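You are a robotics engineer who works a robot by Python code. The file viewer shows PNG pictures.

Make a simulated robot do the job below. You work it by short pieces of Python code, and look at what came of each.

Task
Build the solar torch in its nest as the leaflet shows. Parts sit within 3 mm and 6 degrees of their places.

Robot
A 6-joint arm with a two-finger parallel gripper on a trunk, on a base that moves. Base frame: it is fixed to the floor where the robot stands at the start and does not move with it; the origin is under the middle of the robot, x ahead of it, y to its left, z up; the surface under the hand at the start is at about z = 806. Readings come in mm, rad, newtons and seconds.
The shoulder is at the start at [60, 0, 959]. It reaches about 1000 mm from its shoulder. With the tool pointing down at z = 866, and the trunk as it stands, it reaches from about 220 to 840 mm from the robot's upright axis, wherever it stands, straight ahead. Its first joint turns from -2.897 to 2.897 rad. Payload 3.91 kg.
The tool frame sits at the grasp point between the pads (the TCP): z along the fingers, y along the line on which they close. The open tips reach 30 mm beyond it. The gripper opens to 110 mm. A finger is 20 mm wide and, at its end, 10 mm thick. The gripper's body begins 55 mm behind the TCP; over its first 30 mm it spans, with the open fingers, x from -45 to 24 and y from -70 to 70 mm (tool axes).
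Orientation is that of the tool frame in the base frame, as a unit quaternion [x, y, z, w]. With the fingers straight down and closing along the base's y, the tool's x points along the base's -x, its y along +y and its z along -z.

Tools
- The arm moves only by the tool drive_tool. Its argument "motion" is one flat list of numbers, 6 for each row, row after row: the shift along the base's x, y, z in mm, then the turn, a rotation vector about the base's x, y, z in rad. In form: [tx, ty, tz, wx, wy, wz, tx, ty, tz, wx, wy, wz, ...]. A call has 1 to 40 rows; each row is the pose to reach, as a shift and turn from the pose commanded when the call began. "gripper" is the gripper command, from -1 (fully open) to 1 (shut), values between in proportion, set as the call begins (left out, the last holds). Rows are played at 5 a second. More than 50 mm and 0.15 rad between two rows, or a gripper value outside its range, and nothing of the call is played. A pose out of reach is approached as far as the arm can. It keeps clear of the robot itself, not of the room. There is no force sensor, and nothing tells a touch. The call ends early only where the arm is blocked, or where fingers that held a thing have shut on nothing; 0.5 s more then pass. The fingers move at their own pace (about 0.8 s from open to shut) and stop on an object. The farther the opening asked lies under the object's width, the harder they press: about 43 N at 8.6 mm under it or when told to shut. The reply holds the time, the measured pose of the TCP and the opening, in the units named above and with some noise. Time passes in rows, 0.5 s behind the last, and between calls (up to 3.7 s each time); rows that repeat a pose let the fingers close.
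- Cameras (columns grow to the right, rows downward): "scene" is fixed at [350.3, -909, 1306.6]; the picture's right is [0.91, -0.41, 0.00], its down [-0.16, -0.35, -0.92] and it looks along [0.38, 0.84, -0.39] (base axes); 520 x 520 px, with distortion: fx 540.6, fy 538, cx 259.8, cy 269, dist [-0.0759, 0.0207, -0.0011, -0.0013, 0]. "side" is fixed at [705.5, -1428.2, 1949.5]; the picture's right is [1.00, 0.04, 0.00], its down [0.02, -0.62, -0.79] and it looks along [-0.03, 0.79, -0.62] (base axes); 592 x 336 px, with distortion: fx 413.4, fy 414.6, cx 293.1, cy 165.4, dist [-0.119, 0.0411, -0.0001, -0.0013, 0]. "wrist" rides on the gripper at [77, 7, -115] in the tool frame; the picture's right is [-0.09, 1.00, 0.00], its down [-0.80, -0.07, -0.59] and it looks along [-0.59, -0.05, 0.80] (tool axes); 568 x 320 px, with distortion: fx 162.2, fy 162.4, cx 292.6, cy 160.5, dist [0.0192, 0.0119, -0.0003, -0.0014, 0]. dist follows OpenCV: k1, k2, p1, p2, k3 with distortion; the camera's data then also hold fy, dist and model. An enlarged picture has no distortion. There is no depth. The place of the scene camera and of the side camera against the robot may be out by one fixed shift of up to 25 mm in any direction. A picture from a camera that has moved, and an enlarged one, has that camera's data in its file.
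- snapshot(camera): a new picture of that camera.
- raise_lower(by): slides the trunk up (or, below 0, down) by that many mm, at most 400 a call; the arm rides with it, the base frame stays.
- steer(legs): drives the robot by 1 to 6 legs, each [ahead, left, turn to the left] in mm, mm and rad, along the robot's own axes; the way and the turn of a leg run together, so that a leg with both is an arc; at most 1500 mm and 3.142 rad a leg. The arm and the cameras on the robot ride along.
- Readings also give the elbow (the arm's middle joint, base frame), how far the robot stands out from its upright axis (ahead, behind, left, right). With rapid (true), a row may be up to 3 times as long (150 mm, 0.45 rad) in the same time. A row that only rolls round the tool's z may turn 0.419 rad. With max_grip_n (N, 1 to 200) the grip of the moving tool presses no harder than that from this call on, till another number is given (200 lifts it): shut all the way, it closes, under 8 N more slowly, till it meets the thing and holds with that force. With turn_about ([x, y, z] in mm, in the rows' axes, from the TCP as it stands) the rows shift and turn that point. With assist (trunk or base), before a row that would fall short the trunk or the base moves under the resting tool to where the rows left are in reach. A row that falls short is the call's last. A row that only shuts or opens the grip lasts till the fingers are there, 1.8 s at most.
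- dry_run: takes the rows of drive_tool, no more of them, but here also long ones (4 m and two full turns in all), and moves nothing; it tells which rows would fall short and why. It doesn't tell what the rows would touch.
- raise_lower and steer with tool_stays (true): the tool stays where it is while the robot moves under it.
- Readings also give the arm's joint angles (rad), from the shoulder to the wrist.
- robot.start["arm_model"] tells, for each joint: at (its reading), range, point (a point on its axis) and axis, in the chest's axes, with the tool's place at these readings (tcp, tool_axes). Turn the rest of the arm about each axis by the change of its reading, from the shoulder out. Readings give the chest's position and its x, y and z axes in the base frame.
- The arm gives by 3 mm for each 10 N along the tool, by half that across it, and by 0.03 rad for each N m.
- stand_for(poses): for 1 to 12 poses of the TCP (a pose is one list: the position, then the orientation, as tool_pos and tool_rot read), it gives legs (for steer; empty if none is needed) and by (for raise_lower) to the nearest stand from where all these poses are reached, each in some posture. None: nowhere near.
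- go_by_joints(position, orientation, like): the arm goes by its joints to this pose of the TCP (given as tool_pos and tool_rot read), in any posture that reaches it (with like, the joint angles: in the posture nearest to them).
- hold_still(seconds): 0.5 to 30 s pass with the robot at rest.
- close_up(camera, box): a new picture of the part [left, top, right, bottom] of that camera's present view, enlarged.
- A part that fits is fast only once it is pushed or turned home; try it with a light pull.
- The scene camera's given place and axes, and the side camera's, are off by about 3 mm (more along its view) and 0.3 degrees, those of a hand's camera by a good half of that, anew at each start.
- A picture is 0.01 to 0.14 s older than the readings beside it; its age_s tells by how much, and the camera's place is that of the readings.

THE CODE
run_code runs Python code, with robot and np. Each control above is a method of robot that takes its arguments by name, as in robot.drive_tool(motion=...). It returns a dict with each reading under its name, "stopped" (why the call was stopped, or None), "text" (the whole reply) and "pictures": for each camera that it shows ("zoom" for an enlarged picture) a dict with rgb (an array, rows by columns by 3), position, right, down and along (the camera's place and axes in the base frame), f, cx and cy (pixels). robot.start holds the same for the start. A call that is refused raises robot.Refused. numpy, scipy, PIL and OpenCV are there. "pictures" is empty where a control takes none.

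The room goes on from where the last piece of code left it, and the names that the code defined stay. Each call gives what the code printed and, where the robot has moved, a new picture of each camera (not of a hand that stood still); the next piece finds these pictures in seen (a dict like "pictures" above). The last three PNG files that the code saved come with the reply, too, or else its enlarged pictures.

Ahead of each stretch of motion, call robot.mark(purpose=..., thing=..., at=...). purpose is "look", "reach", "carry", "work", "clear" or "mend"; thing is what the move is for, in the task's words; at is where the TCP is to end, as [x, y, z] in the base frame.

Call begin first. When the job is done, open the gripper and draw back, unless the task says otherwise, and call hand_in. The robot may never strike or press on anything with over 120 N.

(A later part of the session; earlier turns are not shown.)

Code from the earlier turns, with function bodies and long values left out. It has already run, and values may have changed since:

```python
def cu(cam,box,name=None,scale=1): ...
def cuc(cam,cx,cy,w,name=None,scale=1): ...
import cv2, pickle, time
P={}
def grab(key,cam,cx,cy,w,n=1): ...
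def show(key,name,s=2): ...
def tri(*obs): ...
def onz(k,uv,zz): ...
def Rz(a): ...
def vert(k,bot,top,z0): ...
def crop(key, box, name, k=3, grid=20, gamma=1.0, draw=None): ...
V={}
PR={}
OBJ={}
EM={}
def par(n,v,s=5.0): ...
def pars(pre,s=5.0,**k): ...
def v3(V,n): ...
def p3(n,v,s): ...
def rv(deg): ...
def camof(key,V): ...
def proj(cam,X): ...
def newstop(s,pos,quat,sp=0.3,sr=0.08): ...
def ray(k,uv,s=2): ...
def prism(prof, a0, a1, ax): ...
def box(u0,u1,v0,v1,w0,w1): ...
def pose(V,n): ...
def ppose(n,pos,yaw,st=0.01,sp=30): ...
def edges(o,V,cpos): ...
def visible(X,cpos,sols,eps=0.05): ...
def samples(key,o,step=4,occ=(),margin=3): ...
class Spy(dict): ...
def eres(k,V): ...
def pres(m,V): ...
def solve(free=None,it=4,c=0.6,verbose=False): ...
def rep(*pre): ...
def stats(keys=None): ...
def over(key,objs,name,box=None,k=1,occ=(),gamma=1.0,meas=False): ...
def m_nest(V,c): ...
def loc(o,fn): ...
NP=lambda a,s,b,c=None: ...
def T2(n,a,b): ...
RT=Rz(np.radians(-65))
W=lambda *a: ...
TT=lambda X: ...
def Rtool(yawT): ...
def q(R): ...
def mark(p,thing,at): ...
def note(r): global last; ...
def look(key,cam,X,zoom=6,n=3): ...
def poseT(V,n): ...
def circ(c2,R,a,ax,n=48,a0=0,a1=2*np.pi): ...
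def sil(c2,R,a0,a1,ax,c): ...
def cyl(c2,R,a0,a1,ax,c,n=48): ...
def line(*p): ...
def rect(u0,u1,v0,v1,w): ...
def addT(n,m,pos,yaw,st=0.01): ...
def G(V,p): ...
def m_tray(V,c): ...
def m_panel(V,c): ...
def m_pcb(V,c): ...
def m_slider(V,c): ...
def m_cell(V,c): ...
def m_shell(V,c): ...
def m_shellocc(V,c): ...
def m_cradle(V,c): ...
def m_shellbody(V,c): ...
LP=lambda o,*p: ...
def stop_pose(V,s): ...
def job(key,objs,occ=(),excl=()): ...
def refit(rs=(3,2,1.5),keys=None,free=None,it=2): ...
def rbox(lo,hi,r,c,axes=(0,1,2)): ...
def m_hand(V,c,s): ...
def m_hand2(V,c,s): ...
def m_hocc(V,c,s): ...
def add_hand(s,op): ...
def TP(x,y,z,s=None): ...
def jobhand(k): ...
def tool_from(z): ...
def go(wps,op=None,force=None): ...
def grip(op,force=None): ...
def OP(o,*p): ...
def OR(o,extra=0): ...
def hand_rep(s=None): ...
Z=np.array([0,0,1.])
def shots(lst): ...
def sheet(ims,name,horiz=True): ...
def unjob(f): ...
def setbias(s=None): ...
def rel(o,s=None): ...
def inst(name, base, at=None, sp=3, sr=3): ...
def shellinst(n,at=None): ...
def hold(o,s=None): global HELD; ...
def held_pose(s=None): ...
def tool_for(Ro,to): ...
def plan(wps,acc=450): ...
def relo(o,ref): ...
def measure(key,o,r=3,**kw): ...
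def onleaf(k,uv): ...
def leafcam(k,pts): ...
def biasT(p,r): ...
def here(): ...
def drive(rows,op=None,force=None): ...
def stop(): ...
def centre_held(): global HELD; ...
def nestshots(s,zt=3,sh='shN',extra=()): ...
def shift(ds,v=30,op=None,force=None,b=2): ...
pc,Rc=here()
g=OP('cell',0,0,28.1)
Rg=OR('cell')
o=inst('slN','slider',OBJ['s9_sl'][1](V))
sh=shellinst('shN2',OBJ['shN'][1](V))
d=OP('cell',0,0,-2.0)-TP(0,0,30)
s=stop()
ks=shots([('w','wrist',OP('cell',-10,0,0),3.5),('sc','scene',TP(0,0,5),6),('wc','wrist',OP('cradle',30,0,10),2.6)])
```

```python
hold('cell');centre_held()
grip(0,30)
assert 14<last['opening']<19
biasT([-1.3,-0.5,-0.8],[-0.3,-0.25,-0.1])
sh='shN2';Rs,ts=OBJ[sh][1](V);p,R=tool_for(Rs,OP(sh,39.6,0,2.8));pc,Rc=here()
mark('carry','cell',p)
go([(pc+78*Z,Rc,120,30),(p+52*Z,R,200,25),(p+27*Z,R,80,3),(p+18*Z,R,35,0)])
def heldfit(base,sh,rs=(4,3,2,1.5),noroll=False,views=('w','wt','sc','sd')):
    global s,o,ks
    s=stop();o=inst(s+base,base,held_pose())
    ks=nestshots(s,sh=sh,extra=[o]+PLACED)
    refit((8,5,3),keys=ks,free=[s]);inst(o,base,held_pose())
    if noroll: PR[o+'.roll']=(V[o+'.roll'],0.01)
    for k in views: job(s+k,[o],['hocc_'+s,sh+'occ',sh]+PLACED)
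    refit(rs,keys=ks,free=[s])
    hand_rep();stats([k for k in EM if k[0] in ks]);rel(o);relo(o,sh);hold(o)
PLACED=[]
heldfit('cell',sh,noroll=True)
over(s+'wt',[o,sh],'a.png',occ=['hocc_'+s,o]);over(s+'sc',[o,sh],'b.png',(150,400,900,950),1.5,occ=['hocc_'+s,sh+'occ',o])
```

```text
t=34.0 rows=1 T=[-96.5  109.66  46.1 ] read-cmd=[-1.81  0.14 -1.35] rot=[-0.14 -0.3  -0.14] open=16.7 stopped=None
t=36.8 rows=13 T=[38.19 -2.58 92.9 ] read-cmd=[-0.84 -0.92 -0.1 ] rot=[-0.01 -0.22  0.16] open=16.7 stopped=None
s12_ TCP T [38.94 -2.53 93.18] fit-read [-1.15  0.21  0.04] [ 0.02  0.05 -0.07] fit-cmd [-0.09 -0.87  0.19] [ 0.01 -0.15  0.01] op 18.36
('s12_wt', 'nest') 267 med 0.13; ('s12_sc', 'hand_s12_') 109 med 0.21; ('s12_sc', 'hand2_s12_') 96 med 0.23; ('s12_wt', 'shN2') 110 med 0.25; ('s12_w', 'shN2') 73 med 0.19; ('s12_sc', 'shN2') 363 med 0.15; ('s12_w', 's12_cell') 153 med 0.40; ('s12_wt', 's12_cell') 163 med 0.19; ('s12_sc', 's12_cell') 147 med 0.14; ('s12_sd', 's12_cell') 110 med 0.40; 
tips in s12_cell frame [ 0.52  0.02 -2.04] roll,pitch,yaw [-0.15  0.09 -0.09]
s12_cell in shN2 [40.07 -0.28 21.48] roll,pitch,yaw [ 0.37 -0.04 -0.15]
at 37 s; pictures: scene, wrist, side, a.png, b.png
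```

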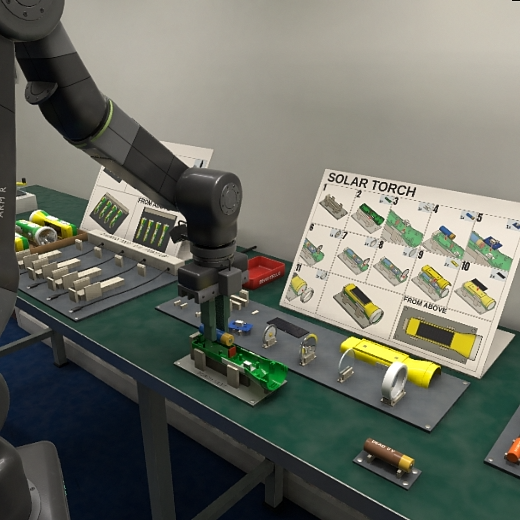

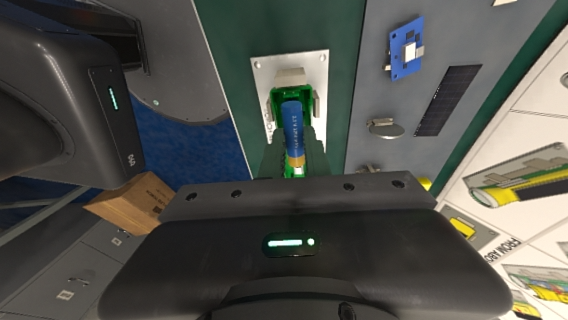

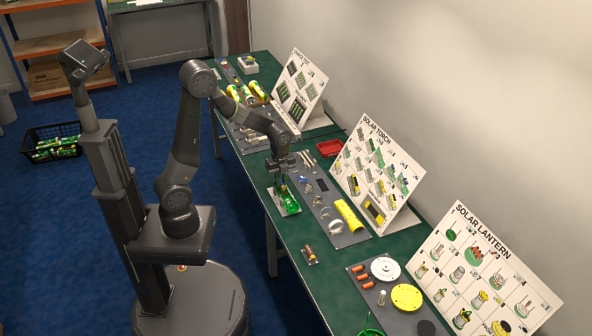

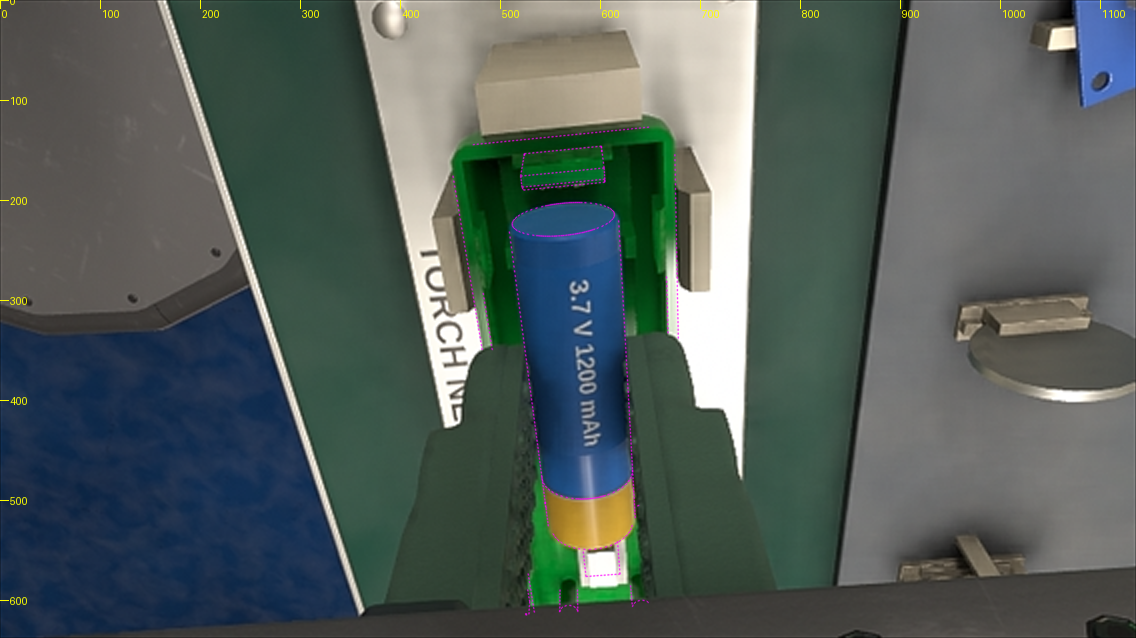

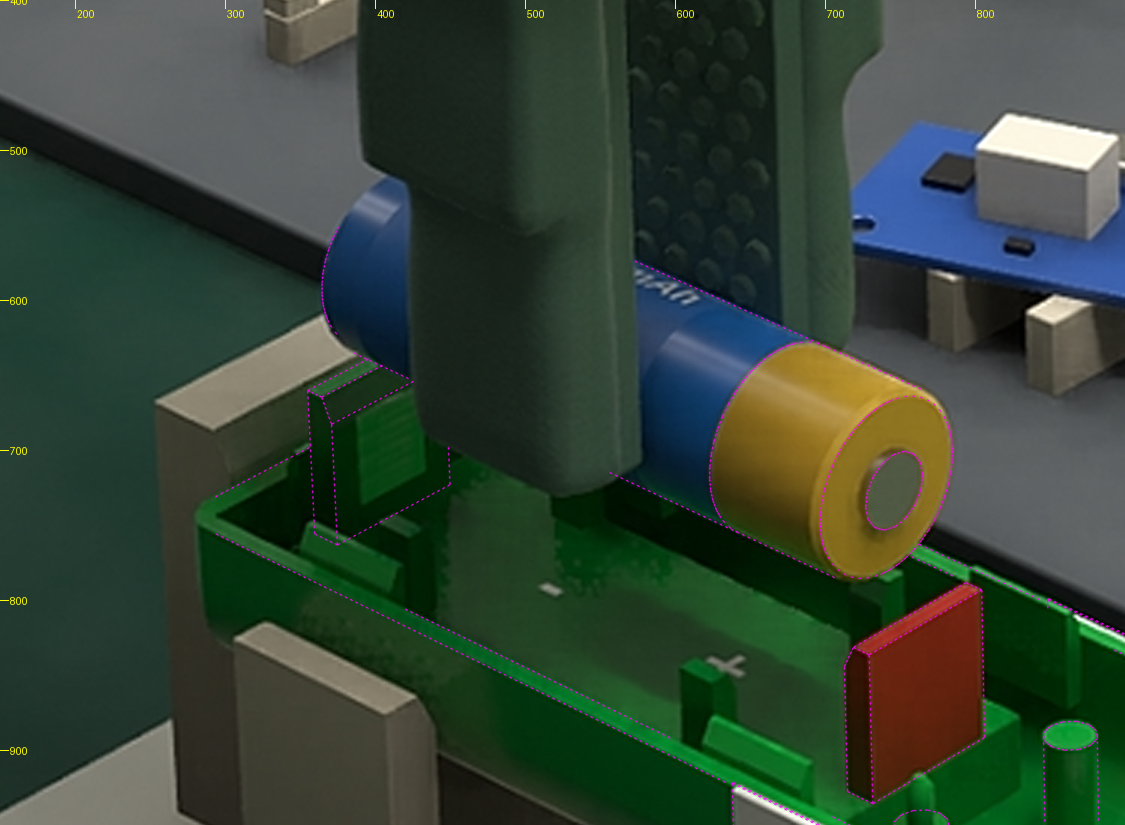

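```python
d=OP(sh,39.65,0,2.8)-OP(o,0,0,0)
mark('carry','cell',TP(0,0,0)+d)
shift([d+14*Z,d+1*Z,d-3*Z],[25,25,12])
heldfit('cell',sh,noroll=True)
over(s+'wt',[o,sh],'a.png',occ=['hocc_'+s,o]);over(s+'sc',[o,sh],'b.png',(150,400,900,950),1.5,occ=['hocc_'+s,sh+'occ',o])
```

```text
t=38.3 rows=7 T=[39.49 -1.2  74.4 ] read-cmd=[0.87 0.22 3.08] rot=[ 0.15 -0.25  0.16] open=16.7 stopped=None
s13_ TCP T [37.71 -2.36 74.41] fit-read [1.48 0.21 0.56] [ 0.05  0.04 -0.11] fit-cmd [-0.92 -0.93  3.09] [ 0.17 -0.03  0.03] op 18.43
('s13_wt', 'nest') 261 med 0.16; ('s13_sc', 'hand_s13_') 108 med 0.12; ('s13_sc', 'hand2_s13_') 92 med 0.22; ('s13_wt', 'shN2') 137 med 0.56; ('s13_w', 'shN2') 49 med 0.18; ('s13_sc', 'shN2') 360 med 0.45; ('s13_w', 's13_cell') 156 med 0.49; ('s13_wt', 's13_cell') 147 med 0.25; ('s13_sc', 's13_cell') 100 med 0.13; ('s13_sd', 's13_cell') 72 med 0.44; 
tips in s13_cell frame [ 0.37  0.04 -1.81] roll,pitch,yaw [-0.15  0.28 -0.13]
s13_cell in shN2 [38.91 -0.02  2.48] roll,pitch,yaw [ 0.53 -0.11 -0.09]
at 38 s; pictures: scene, wrist, side, a.png, b.png
```

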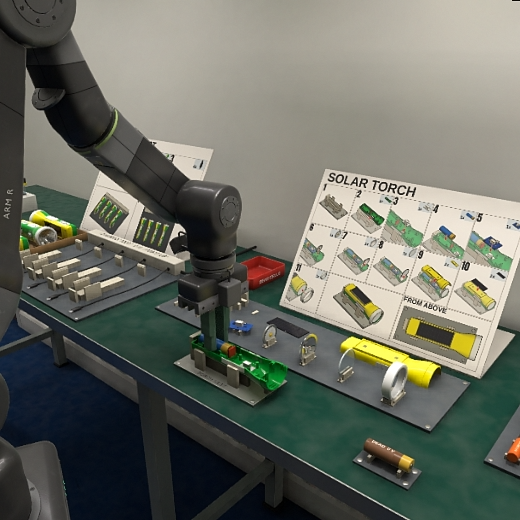

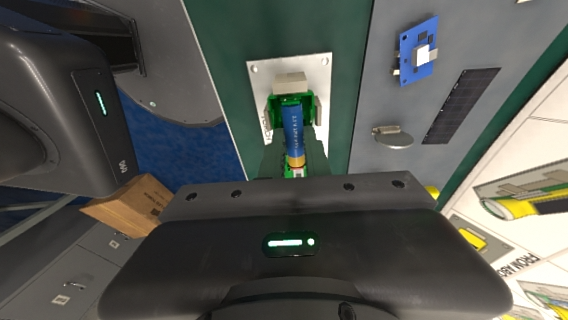

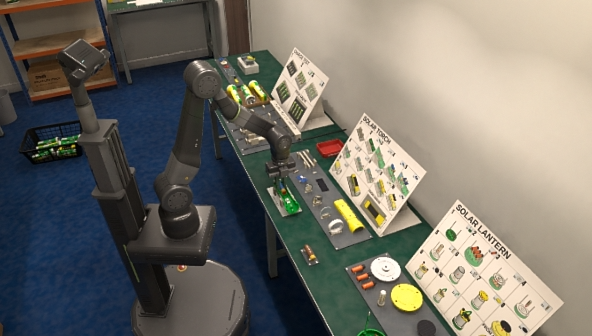

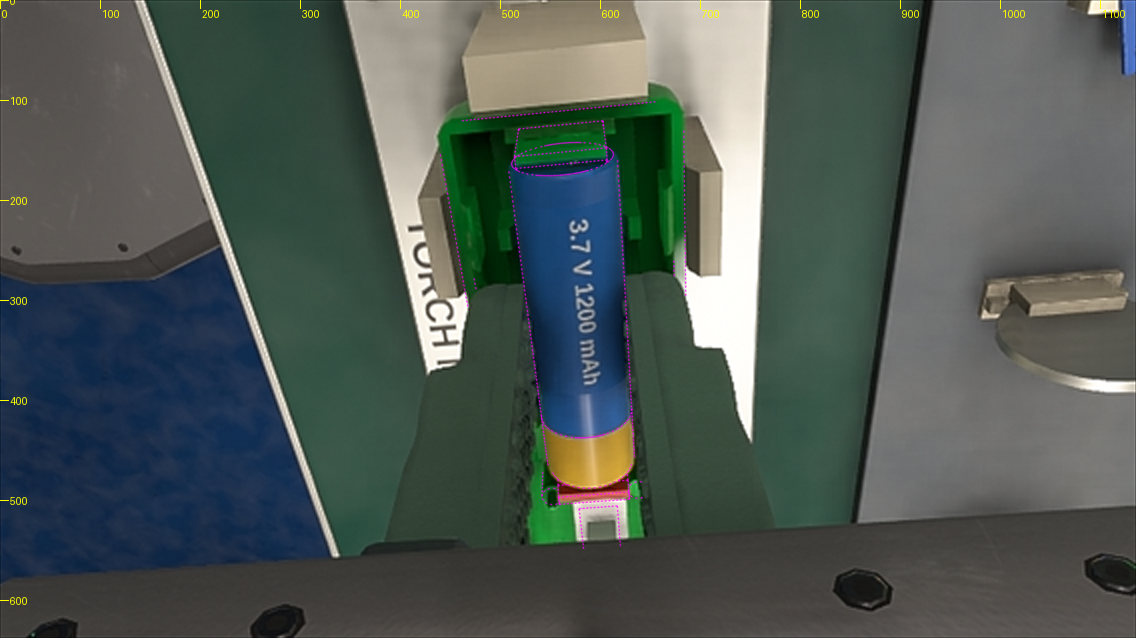

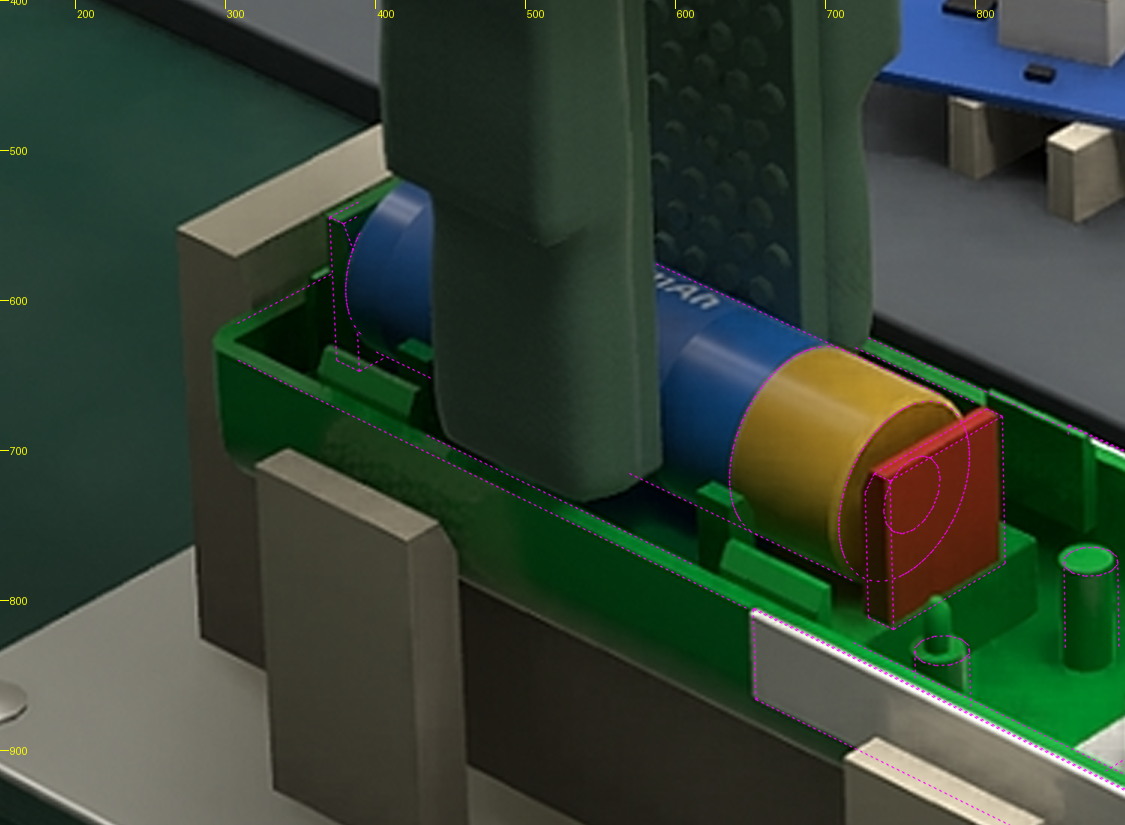

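```python
mark('work','cell',TP(0,0,0)+1.2*Z)
shift(4.6*Z,15)
def bothfit(base,noroll=False,views=('w','wt','sc','sd')):
    global s,o,ks,sh
    s=stop();o=inst(s+base,base,held_pose());sh=shellinst(s+'SH',OBJ[sh][1](V))
    ks=nestshots(s,sh=sh,extra=[o]+PLACED);ks+=shots([('sb','scene',OP(sh,115,0,0),6)]);job(s+'sb',[sh],['hbig_'+s,sh+'occ','nest',o]+PLACED);job(s+'sd',[sh],['hbig_'+s,sh+'occ','nest',o]+PLACED)
    refit((8,5,3),keys=ks,free=[s]);inst(o,base,held_pose())
    if noroll: PR[o+'.roll']=(V[o+'.roll'],0.01)
    for k in views: job(s+k,[o],['hocc_'+s,sh+'occ',sh]+PLACED)
    refit((4,3,2,1.5),keys=ks,free=[s])
    hand_rep();stats([k for k in EM if k[0] in ks]);rel(o);relo(o,sh);relo(sh,'nest');hold(o)
bothfit('cell',True)
over(s+'sc',[o,sh],'b.png',(150,400,900,950),1.5,occ=['hocc_'+s,sh+'occ',o])
```

```text
t=39.0 rows=2 T=[37.65 -2.55 75.6 ] read-cmd=[-0.98 -1.12 -0.32] rot=[-0.05 -0.37  0.16] open=16.7 stopped=None
s14_ TCP T [37.63 -3.14 75.16] fit-read [ 0.15  0.48 -0.34] [ 0.09  0.09 -0.08] fit-cmd [-1.   -1.71 -0.76] [-0.01 -0.13  0.02] op 18.41
('s14_wt', 'nest') 273 med 0.14; ('s14_sc', 'hand_s14_') 107 med 0.16; ('s14_sc', 'hand2_s14_') 93 med 0.17; ('s14_wt', 's14_SH') 114 med 0.30; ('s14_w', 's14_SH') 49 med 0.20; ('s14_sc', 's14_SH') 389 med 0.11; ('s14_sb', 's14_SH') 427 med 0.11; ('s14_sd', 's14_SH') 216 med 0.62; ('s14_w', 's14_cell') 152 med 0.50; ('s14_wt', 's14_cell') 146 med 0.28; ('s14_sc', 's14_cell') 102 med 0.13; ('s14_sd', 's14_cell') 72 med 0.75; 
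tips in s14_cell frame [ 0.4  0.  -1.9] roll,pitch,yaw [-0.11  0.24 -0.12]
s14_cell in s14_SH [39.48 -0.03  2.39] roll,pitch,yaw [ 0.38 -0.08 -0.16]
s14_SH in nest [-0.13 -1.29 40.74] roll,pitch,yaw [-0.21 -0.16 -0.03]
at 39 s; pictures: scene, wrist, side, b.png
```

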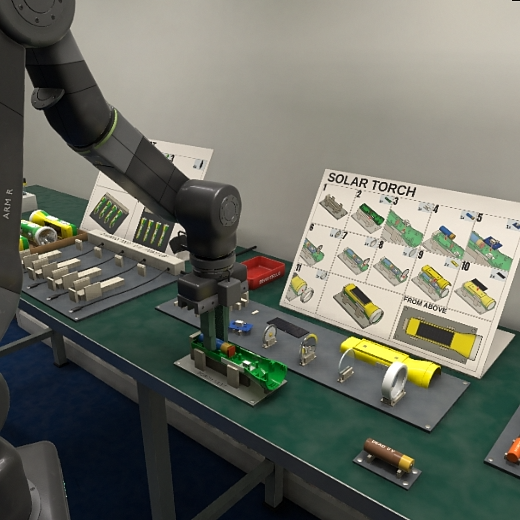

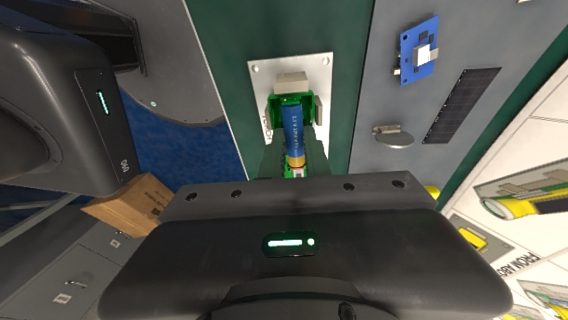

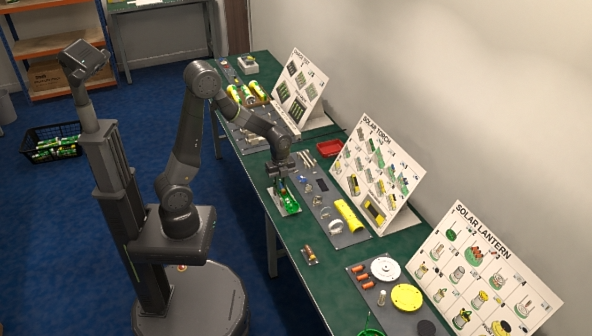

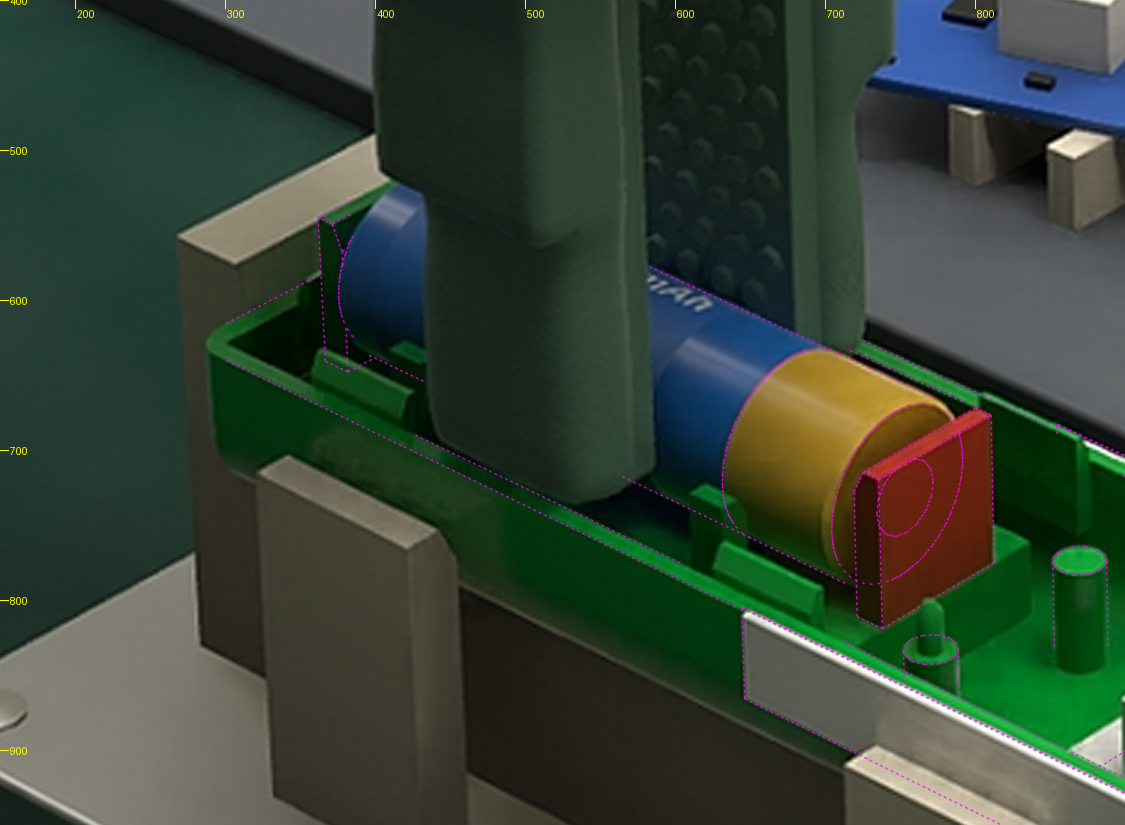

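```python
def inobj(o_,X): R,t=OBJ[o_][1](V);return R.T@(X-t)
for a,b in[((941,603),(294,558)),((921,615),(274,541))]:
    X,e=tri(('sc_cell',a),('w1_cell',b));print(inobj('pcb',X),e)
over('s6_wpcb',['pcb'],'a.png');over('sc_cell',['pcb'],'b.png',(680,560,1030,740),3)
```

```text
[ 8.62 14.45  2.13] [0.04015409315267778, 0.04015409315271193]
[8.03 7.76 3.16] [0.07874400924025307, 0.07874400924010759]
at 39 s; pictures: a.png, b.png
```

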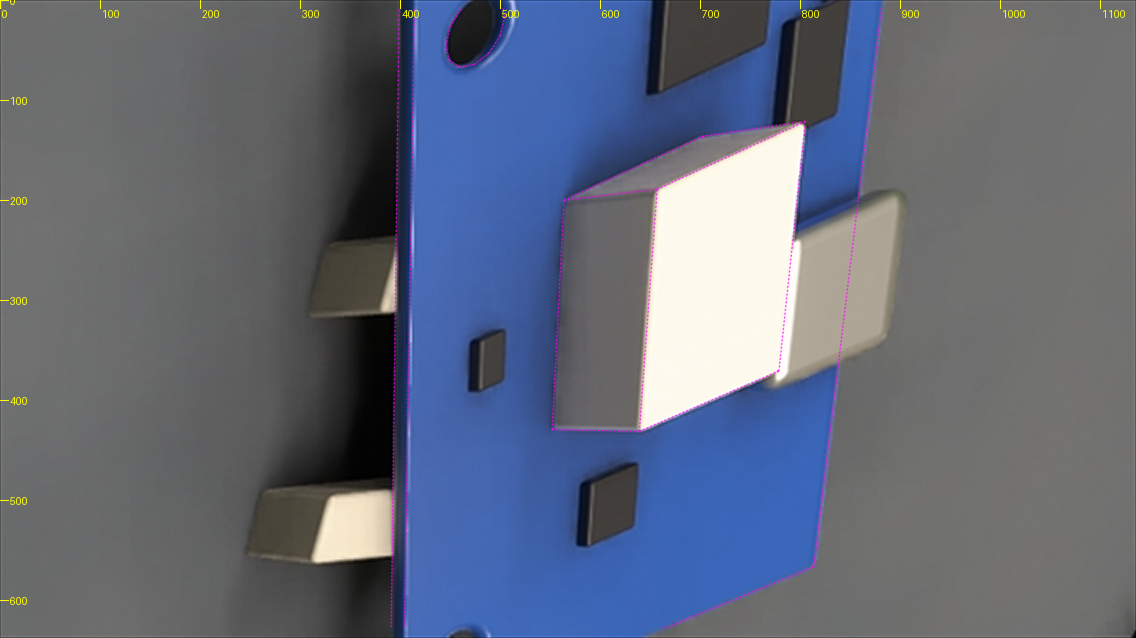

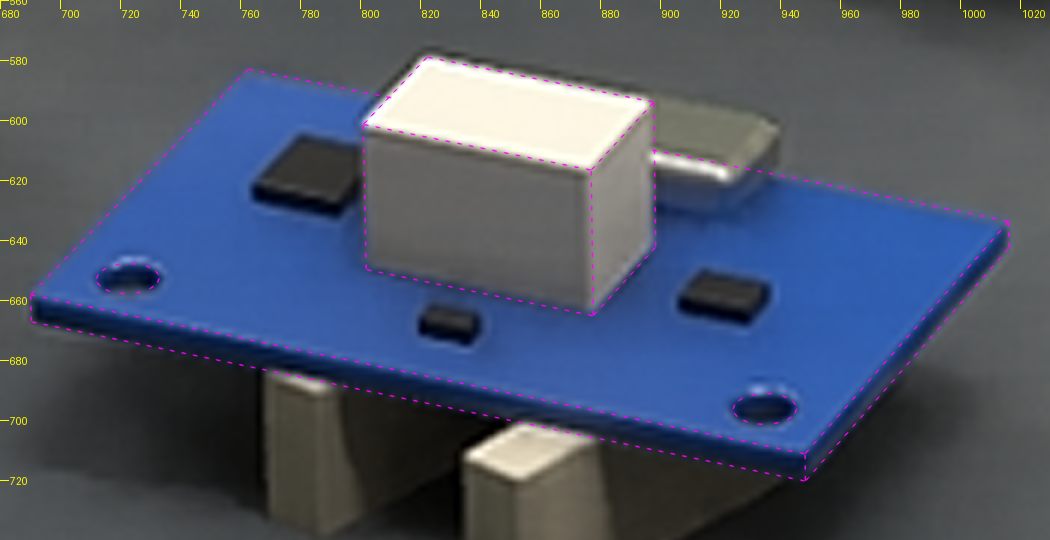

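```python
def attach(name,base,o_,parent_getter):
    # a placed part, riding on the shell, used only for hiding edges
    Rs,ts=OBJ[sh][1](V);Ro,to=OBJ[o_][1](V);Rr,tr=Rs.T@Ro,Rs.T@(to-ts)
    def pf(V): R,t=OBJ[sh][1](V);return R@Rr,R@tr+t
    OBJ[name]=(OBJ[base][0],pf);PLACED.append(name)
attach('cellP','cell',o,None)
mark('work','cell',TP(0,0,0)-0.9*Z)
shift(RT@[0.1,0.6,-1.3],10)
mark('clear','cell',here()[0])
grip(26)
biasT([-1.2,-0.5,-0.7],[-0.15,-0.25,0.0]);pc,Rc=here()
g=OP('pcb',-0.5,-0.25,33.9);Rg=OR('pcb')
mark('reach','circuit board',g)
go([(pc+35*Z,Rc,90,18),(g+50*Z,Rg,160,25),(g+12*Z,Rg,70,3),(g,Rg,30,0)])
s=stop();sh=shellinst(s+'SH',OBJ['shN2'][1](V))
ks=shots([('w','wrist',OP('pcb',0,0,0),5),('sc','scene',TP(0,0,8),6),('sb','scene',OP(sh,100,0,-5),6),('sd','side',OP(sh,85,0,-5),6),('wc','wrist',OP('cradle',80,0,10),3),('wn','wrist',OP('nest',0,0,20),3)])
job(s+'w',['pcb'],['hbig_'+s]);job(s+'wc',['cradle'],['hbig_'+s]);job(s+'wn',['nest'],['hbig_'+s,sh+'body']+PLACED);jobhand(s+'sc')
for k in('sb','sd'): job(s+k,[sh],[sh+'occ','nest']+PLACED)
refit((8,5,3,2,1.5),keys=ks,free=[s])
hand_rep();stats([k for k in EM if k[0] in ks]);rel('pcb');relo(sh,'nest')
over(s+'w',['pcb'],'a.png',occ=['hbig_'+s]);show(s+'sc','b.png');over(s+'wn',['nest'],'c.png',occ=['hbig_'+s,sh+'body'])
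```

```text
t=39.6 rows=1 T=[37.79 -1.29 74.6 ] read-cmd=[-0.93 -0.47 -0.02] rot=[-0.01 -0.22  0.16] open=16.7 stopped=None
t=40.3 rows=1 T=[37.29 -0.95 73.2 ] read-cmd=[-1.43 -0.12 -1.42] rot=[-0.01 -0.22  0.07] open=25.9 stopped=None
t=43.2 rows=13 T=[-17.07 112.23  47.8 ] read-cmd=[-2.71 -0.2  -1.04] rot=[-0.31 -0.24 -0.04] open=25.9 stopped=None
s15_ TCP T [-16.58 112.    47.16] fit-read [0.44 0.13 0.7 ] [-0.02  0.02 -0.09] fit-cmd [-2.21 -0.43 -1.68] [-0.38 -0.13 -0.05] op 26.98
('s15_w', 'pcb') 157 med 0.91; ('s15_wc', 'cradle') 247 med 0.14; ('s15_wn', 'nest') 458 med 0.18; ('s15_sc', 'hand_s15_') 95 med 0.73; ('s15_sc', 'hand2_s15_') 64 med 0.84; ('s15_sb', 's15_SH') 533 med 0.14; ('s15_sd', 's15_SH') 254 med 0.31; 
tips in pcb frame [-1.54  0.04  2.92] roll,pitch,yaw [-0.18  0.19 -0.05]
s15_SH in nest [-0.06  0.66 39.91] roll,pitch,yaw [-0.1   0.01  0.06]
at 43 s; pictures: scene, wrist, side, a.png, b.png, c.png
```

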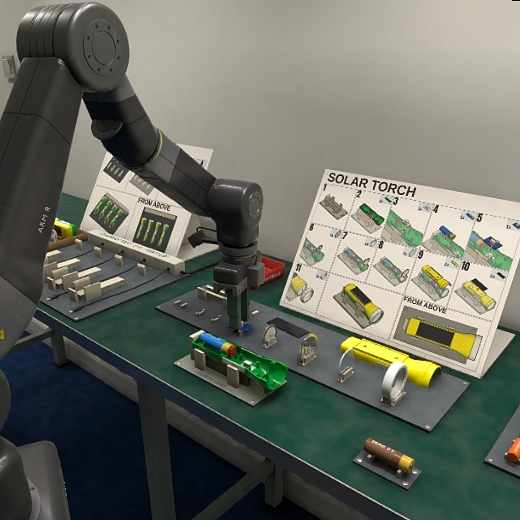

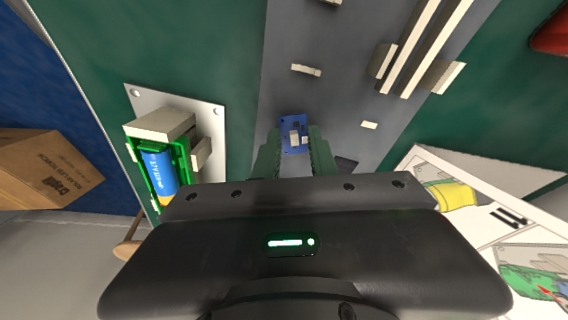

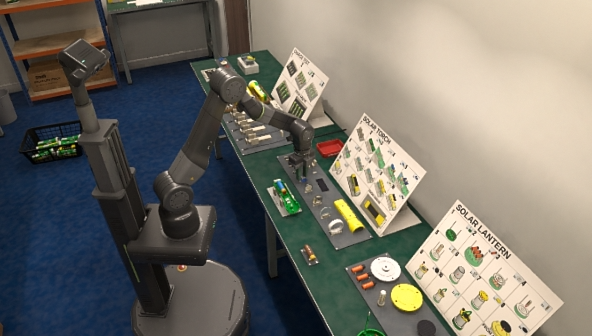

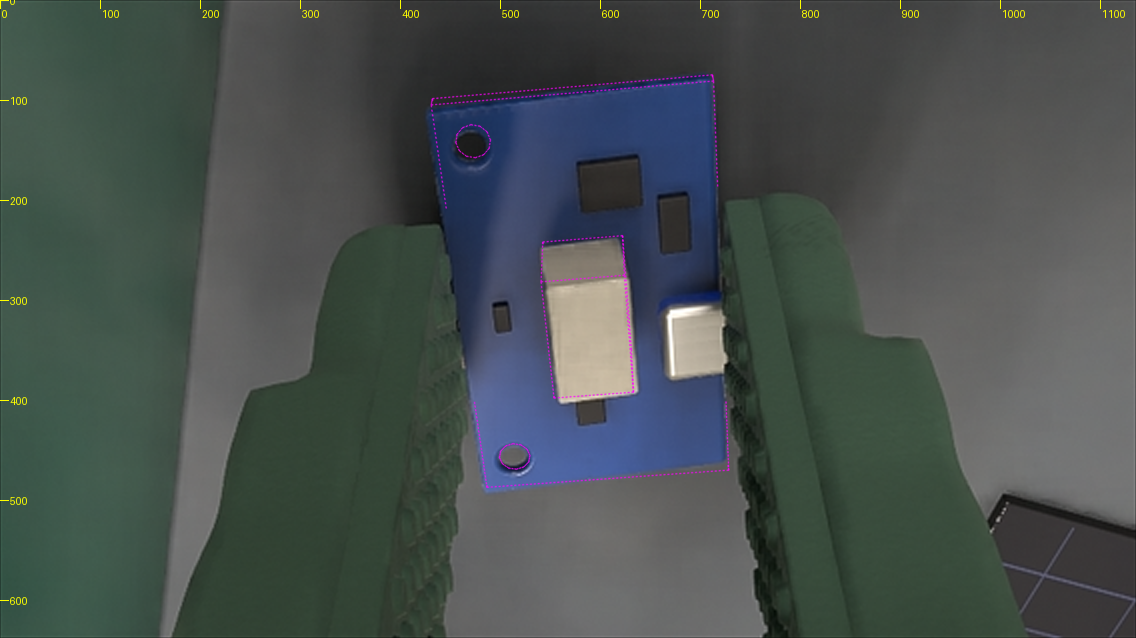

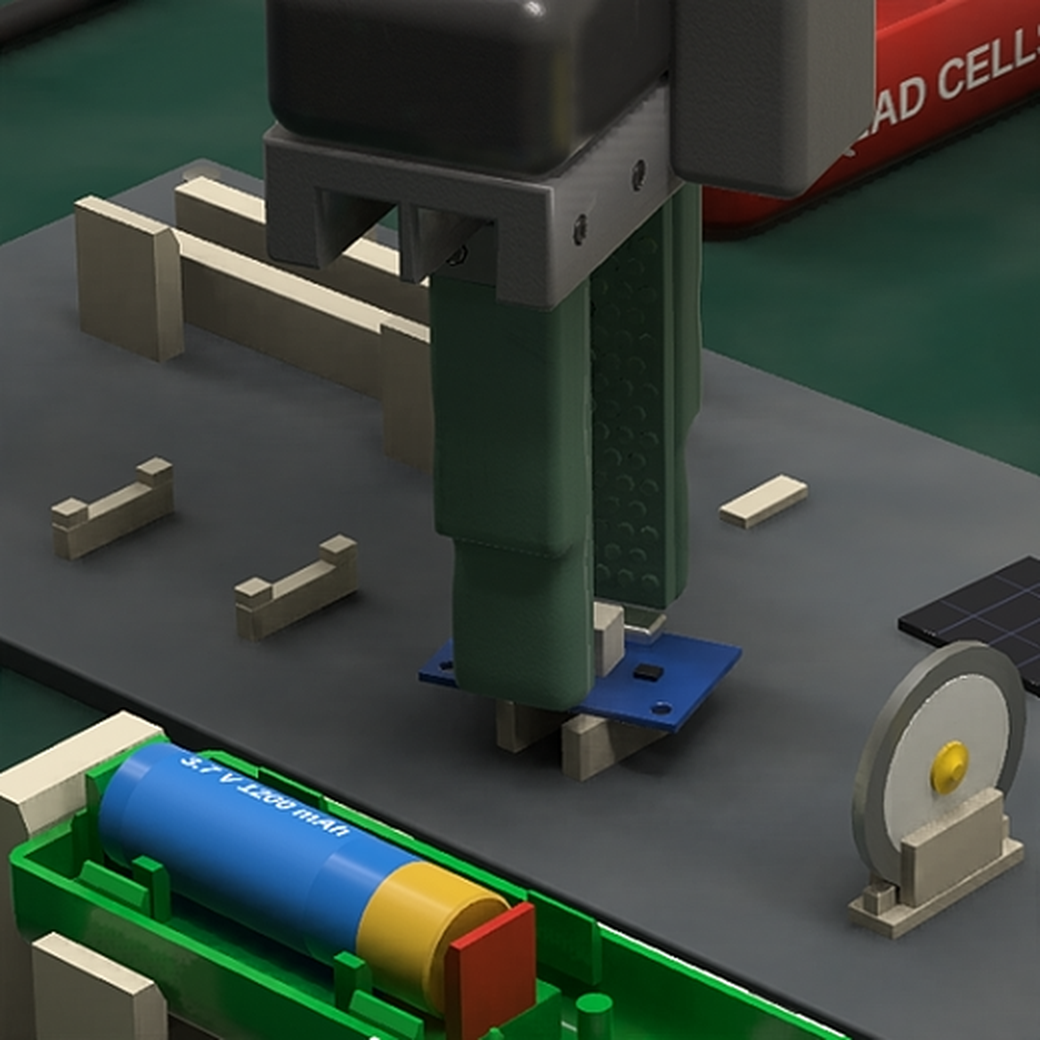

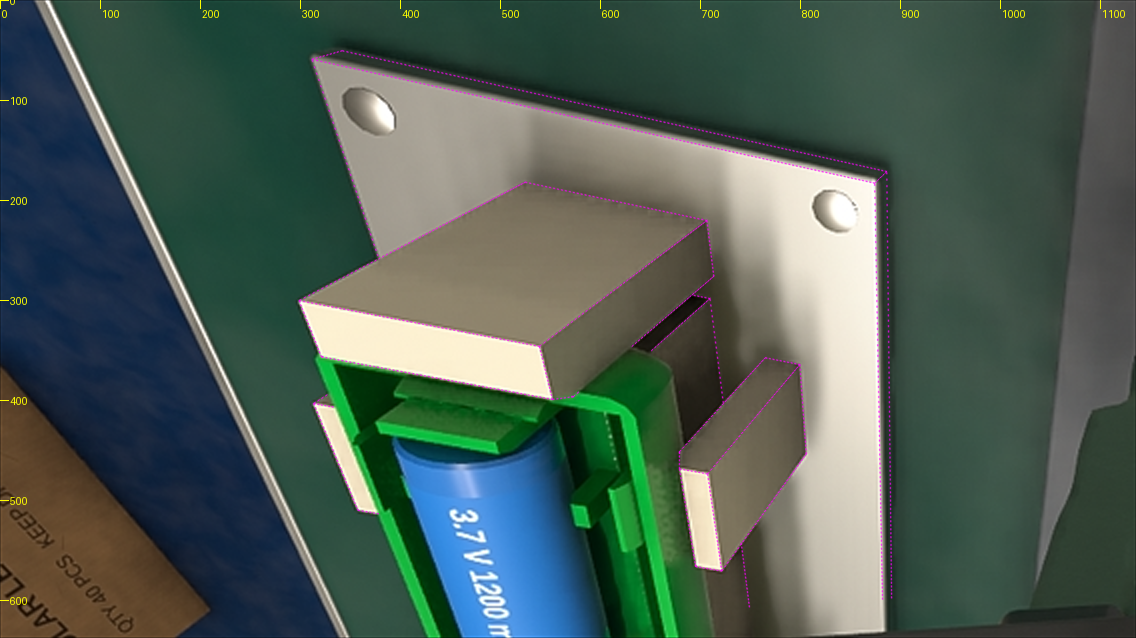

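```python
unjob(lambda k:k==(s+'w','pcb'))
o=inst(s+'pcb','pcb');job(s+'w',[o],['hbig_'+s]);job(s+'sc',[o],['hbig_'+s])
refit((6,4,3,2,1.5),keys=ks,free=[s])
hand_rep();stats([k for k in EM if k[0] in ks]);rel('pcb');rel(o);relo(o,'pcb')
over(s+'w',[o],'a.png',(380,50,780,520),2,occ=['hbig_'+s]);over(s+'sc',[o,'hand_'+s,'hand2_'+s],'b.png',(380,500,780,800),3,occ=['hocc_'+s],gamma=0.7)
```

```text
s15_ TCP T [-16.55 111.92  47.21] fit-read [0.47 0.05 0.75] [ 0.03  0.   -0.08] fit-cmd [-2.19 -0.51 -1.63] [-0.32 -0.14 -0.03] op 26.69
('s15_wc', 'cradle') 247 med 0.12; ('s15_wn', 'nest') 468 med 0.19; ('s15_sc', 'hand_s15_') 95 med 0.75; ('s15_sc', 'hand2_s15_') 65 med 0.85; ('s15_sb', 's15_SH') 533 med 0.14; ('s15_sd', 's15_SH') 255 med 0.32; ('s15_w', 's15_pcb') 230 med 0.57; ('s15_sc', 's15_pcb') 98 med 0.68; 
tips in pcb frame [-1.52 -0.02  2.97] roll,pitch,yaw [-0.13  0.16 -0.03]
tips in s15_pcb frame [-1.58 -0.03  2.54] roll,pitch,yaw [ 2.13 -1.8  -0.7 ]
s15_pcb in pcb [-0.03 -0.08  0.38] roll,pitch,yaw [-2.28  1.93  0.74]
at 43 s; pictures: a.png, b.png
```

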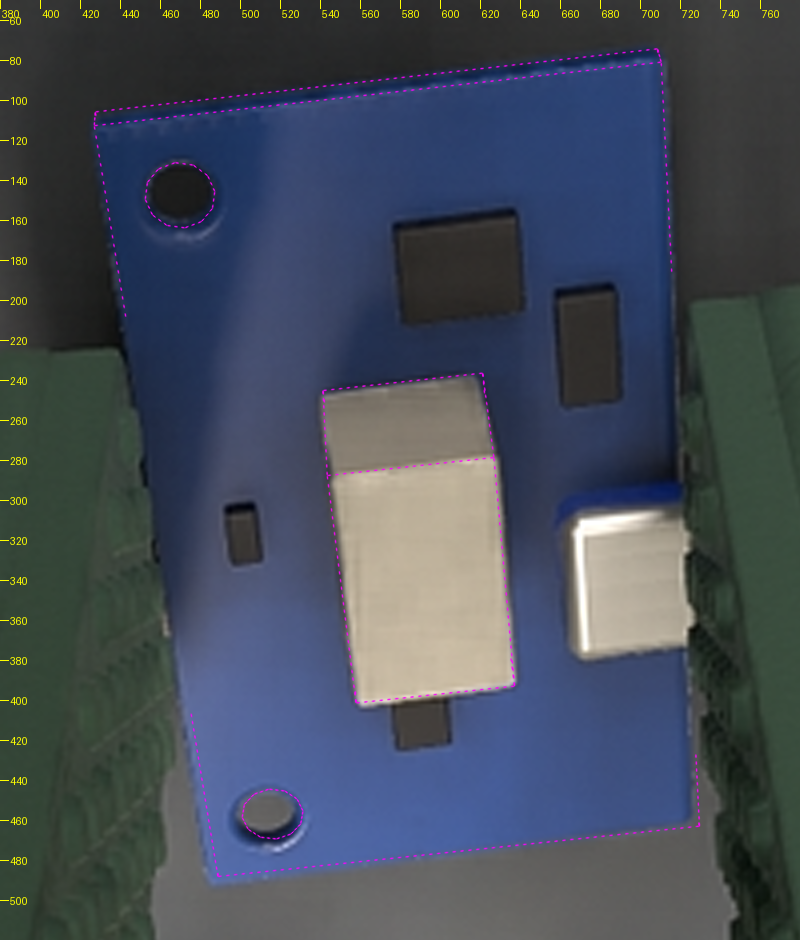

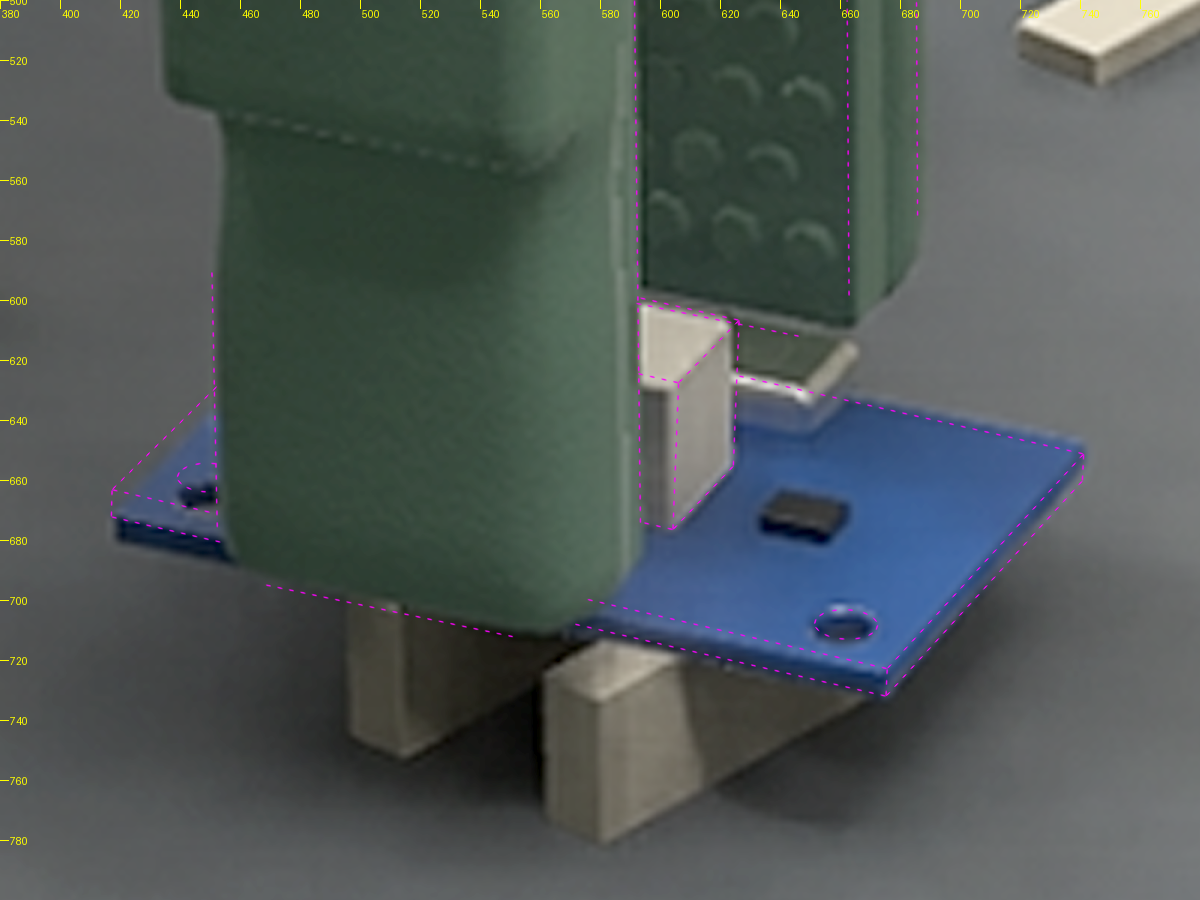

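```python
unjob(lambda k:k[1]==o or (k[0].startswith('s13_') and k[1]=='shN2') or (k[0].startswith('s9_') and k[1]=='shN'))
for c_ in('scene','side','wrist'): par(c_+'.cx',0,0.5);par(c_+'.cy',0,0.5);par(c_+'.asp',0,0.3)
_camof=camof
def camof(key,V):
    R,pos,f,cx,cy=_camof(key,V);c=P[key]['cam']
    return R,pos,np.array([f,f*(1+V[c+'.asp']/100)]),cx+f*V[c+'.cx']/100,cy+f*V[c+'.cy']/100
def proj(cam,X):
    R,pos,f,cx,cy=cam;Y=(np.asarray(X)-pos)@R
    return np.stack([cx+f[0]*Y[...,0]/Y[...,2],cy+f[1]*Y[...,1]/Y[...,2]],-1)
def ray(k,uv,s=2):
    R,pos,f,cx,cy=camof(k,V);u=(uv[0]+0.5)/s-0.5; v=(uv[1]+0.5)/s-0.5
    d=R@np.array([(u-cx)/f[0],(v-cy)/f[1],1]);return pos,d/np.linalg.norm(d)
t0=time.time();solve(it=2);print(time.time()-t0)
rep('wrist','scene','side','F.');hand_rep();stats([k for k in EM if k[0] in ks])
z2=look('tmp','scene',TP(0,0,8),6);print(z2['age_s'],P[s+'sc']['age_s'],P[s+'w']['age_s'])
over('tmp',['pcb','hand_'+s,'hand2_'+s],'b.png',(200,0,900,800),1.4,occ=['hocc_'+s],gamma=0.7)
over(s+'w',['pcb','hand_'+s],'a.png',(380,50,780,520),2,occ=['hocc_'+s])
```

```text
4.6080100536346436
wrist .p.x=-2.15(0.05) .p.y=0.99(0.18) .p.z=-0.28(0.25) .r.x=-0.15(0.04) .r.y=-0.05(0.02) .r.z=-0.04(0.02) .f=0.32(0.08) .cx=0.07(0.02) .cy=0.29(0.11) .asp=-0.05(0.04)
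scene .p.x=0.66(2.19) .p.y=0.93(2.19) .p.z=-0.02(2.47) .r.x=-0.11(0.07) .r.y=0.06(0.06) .r.z=0.01(0.01) .f=0.00(0.08) .cx=-0.00(0.09) .cy=-0.13(0.14) .asp=-0.20(0.09)
side .p.x=-0.60(2.13) .p.y=-1.37(2.15) .p.z=0.37(2.59) .r.x=-0.20(0.15) .r.y=0.00(0.13) .r.z=0.06(0.02) .f=0.03(0.17) .cx=0.29(0.21) .cy=0.01(0.26) .asp=-0.33(0.09)
F. x=9.86(0.01) th=10.61(0.11) xo=9.99(0.06) tipo=29.87(0.25) tip=30.06(0.24) bx=23.00(0.03) by=55.62(0.05) bz=-54.98(0.26) br=1.42(0.08) ro=2.41(0.19) pt=2.20(-1.00)
s15_ TCP T [-16.72 111.86  46.98] fit-read [ 0.29 -0.01  0.52] [ 0.01 -0.04 -0.05] fit-cmd [-2.36 -0.57 -1.86] [-0.35 -0.19 -0.01] op 26.70
('s15_wc', 'cradle') 247 med 0.10; ('s15_wn', 'nest') 468 med 0.17; ('s15_sc', 'hand_s15_') 95 med 0.73; ('s15_sc', 'hand2_s15_') 65 med 0.58; ('s15_sb', 's15_SH') 533 med 0.13; ('s15_sd', 's15_SH') 255 med 0.26; 
0.107 0.107 0.044
at 43 s; pictures: b.png, a.png
```

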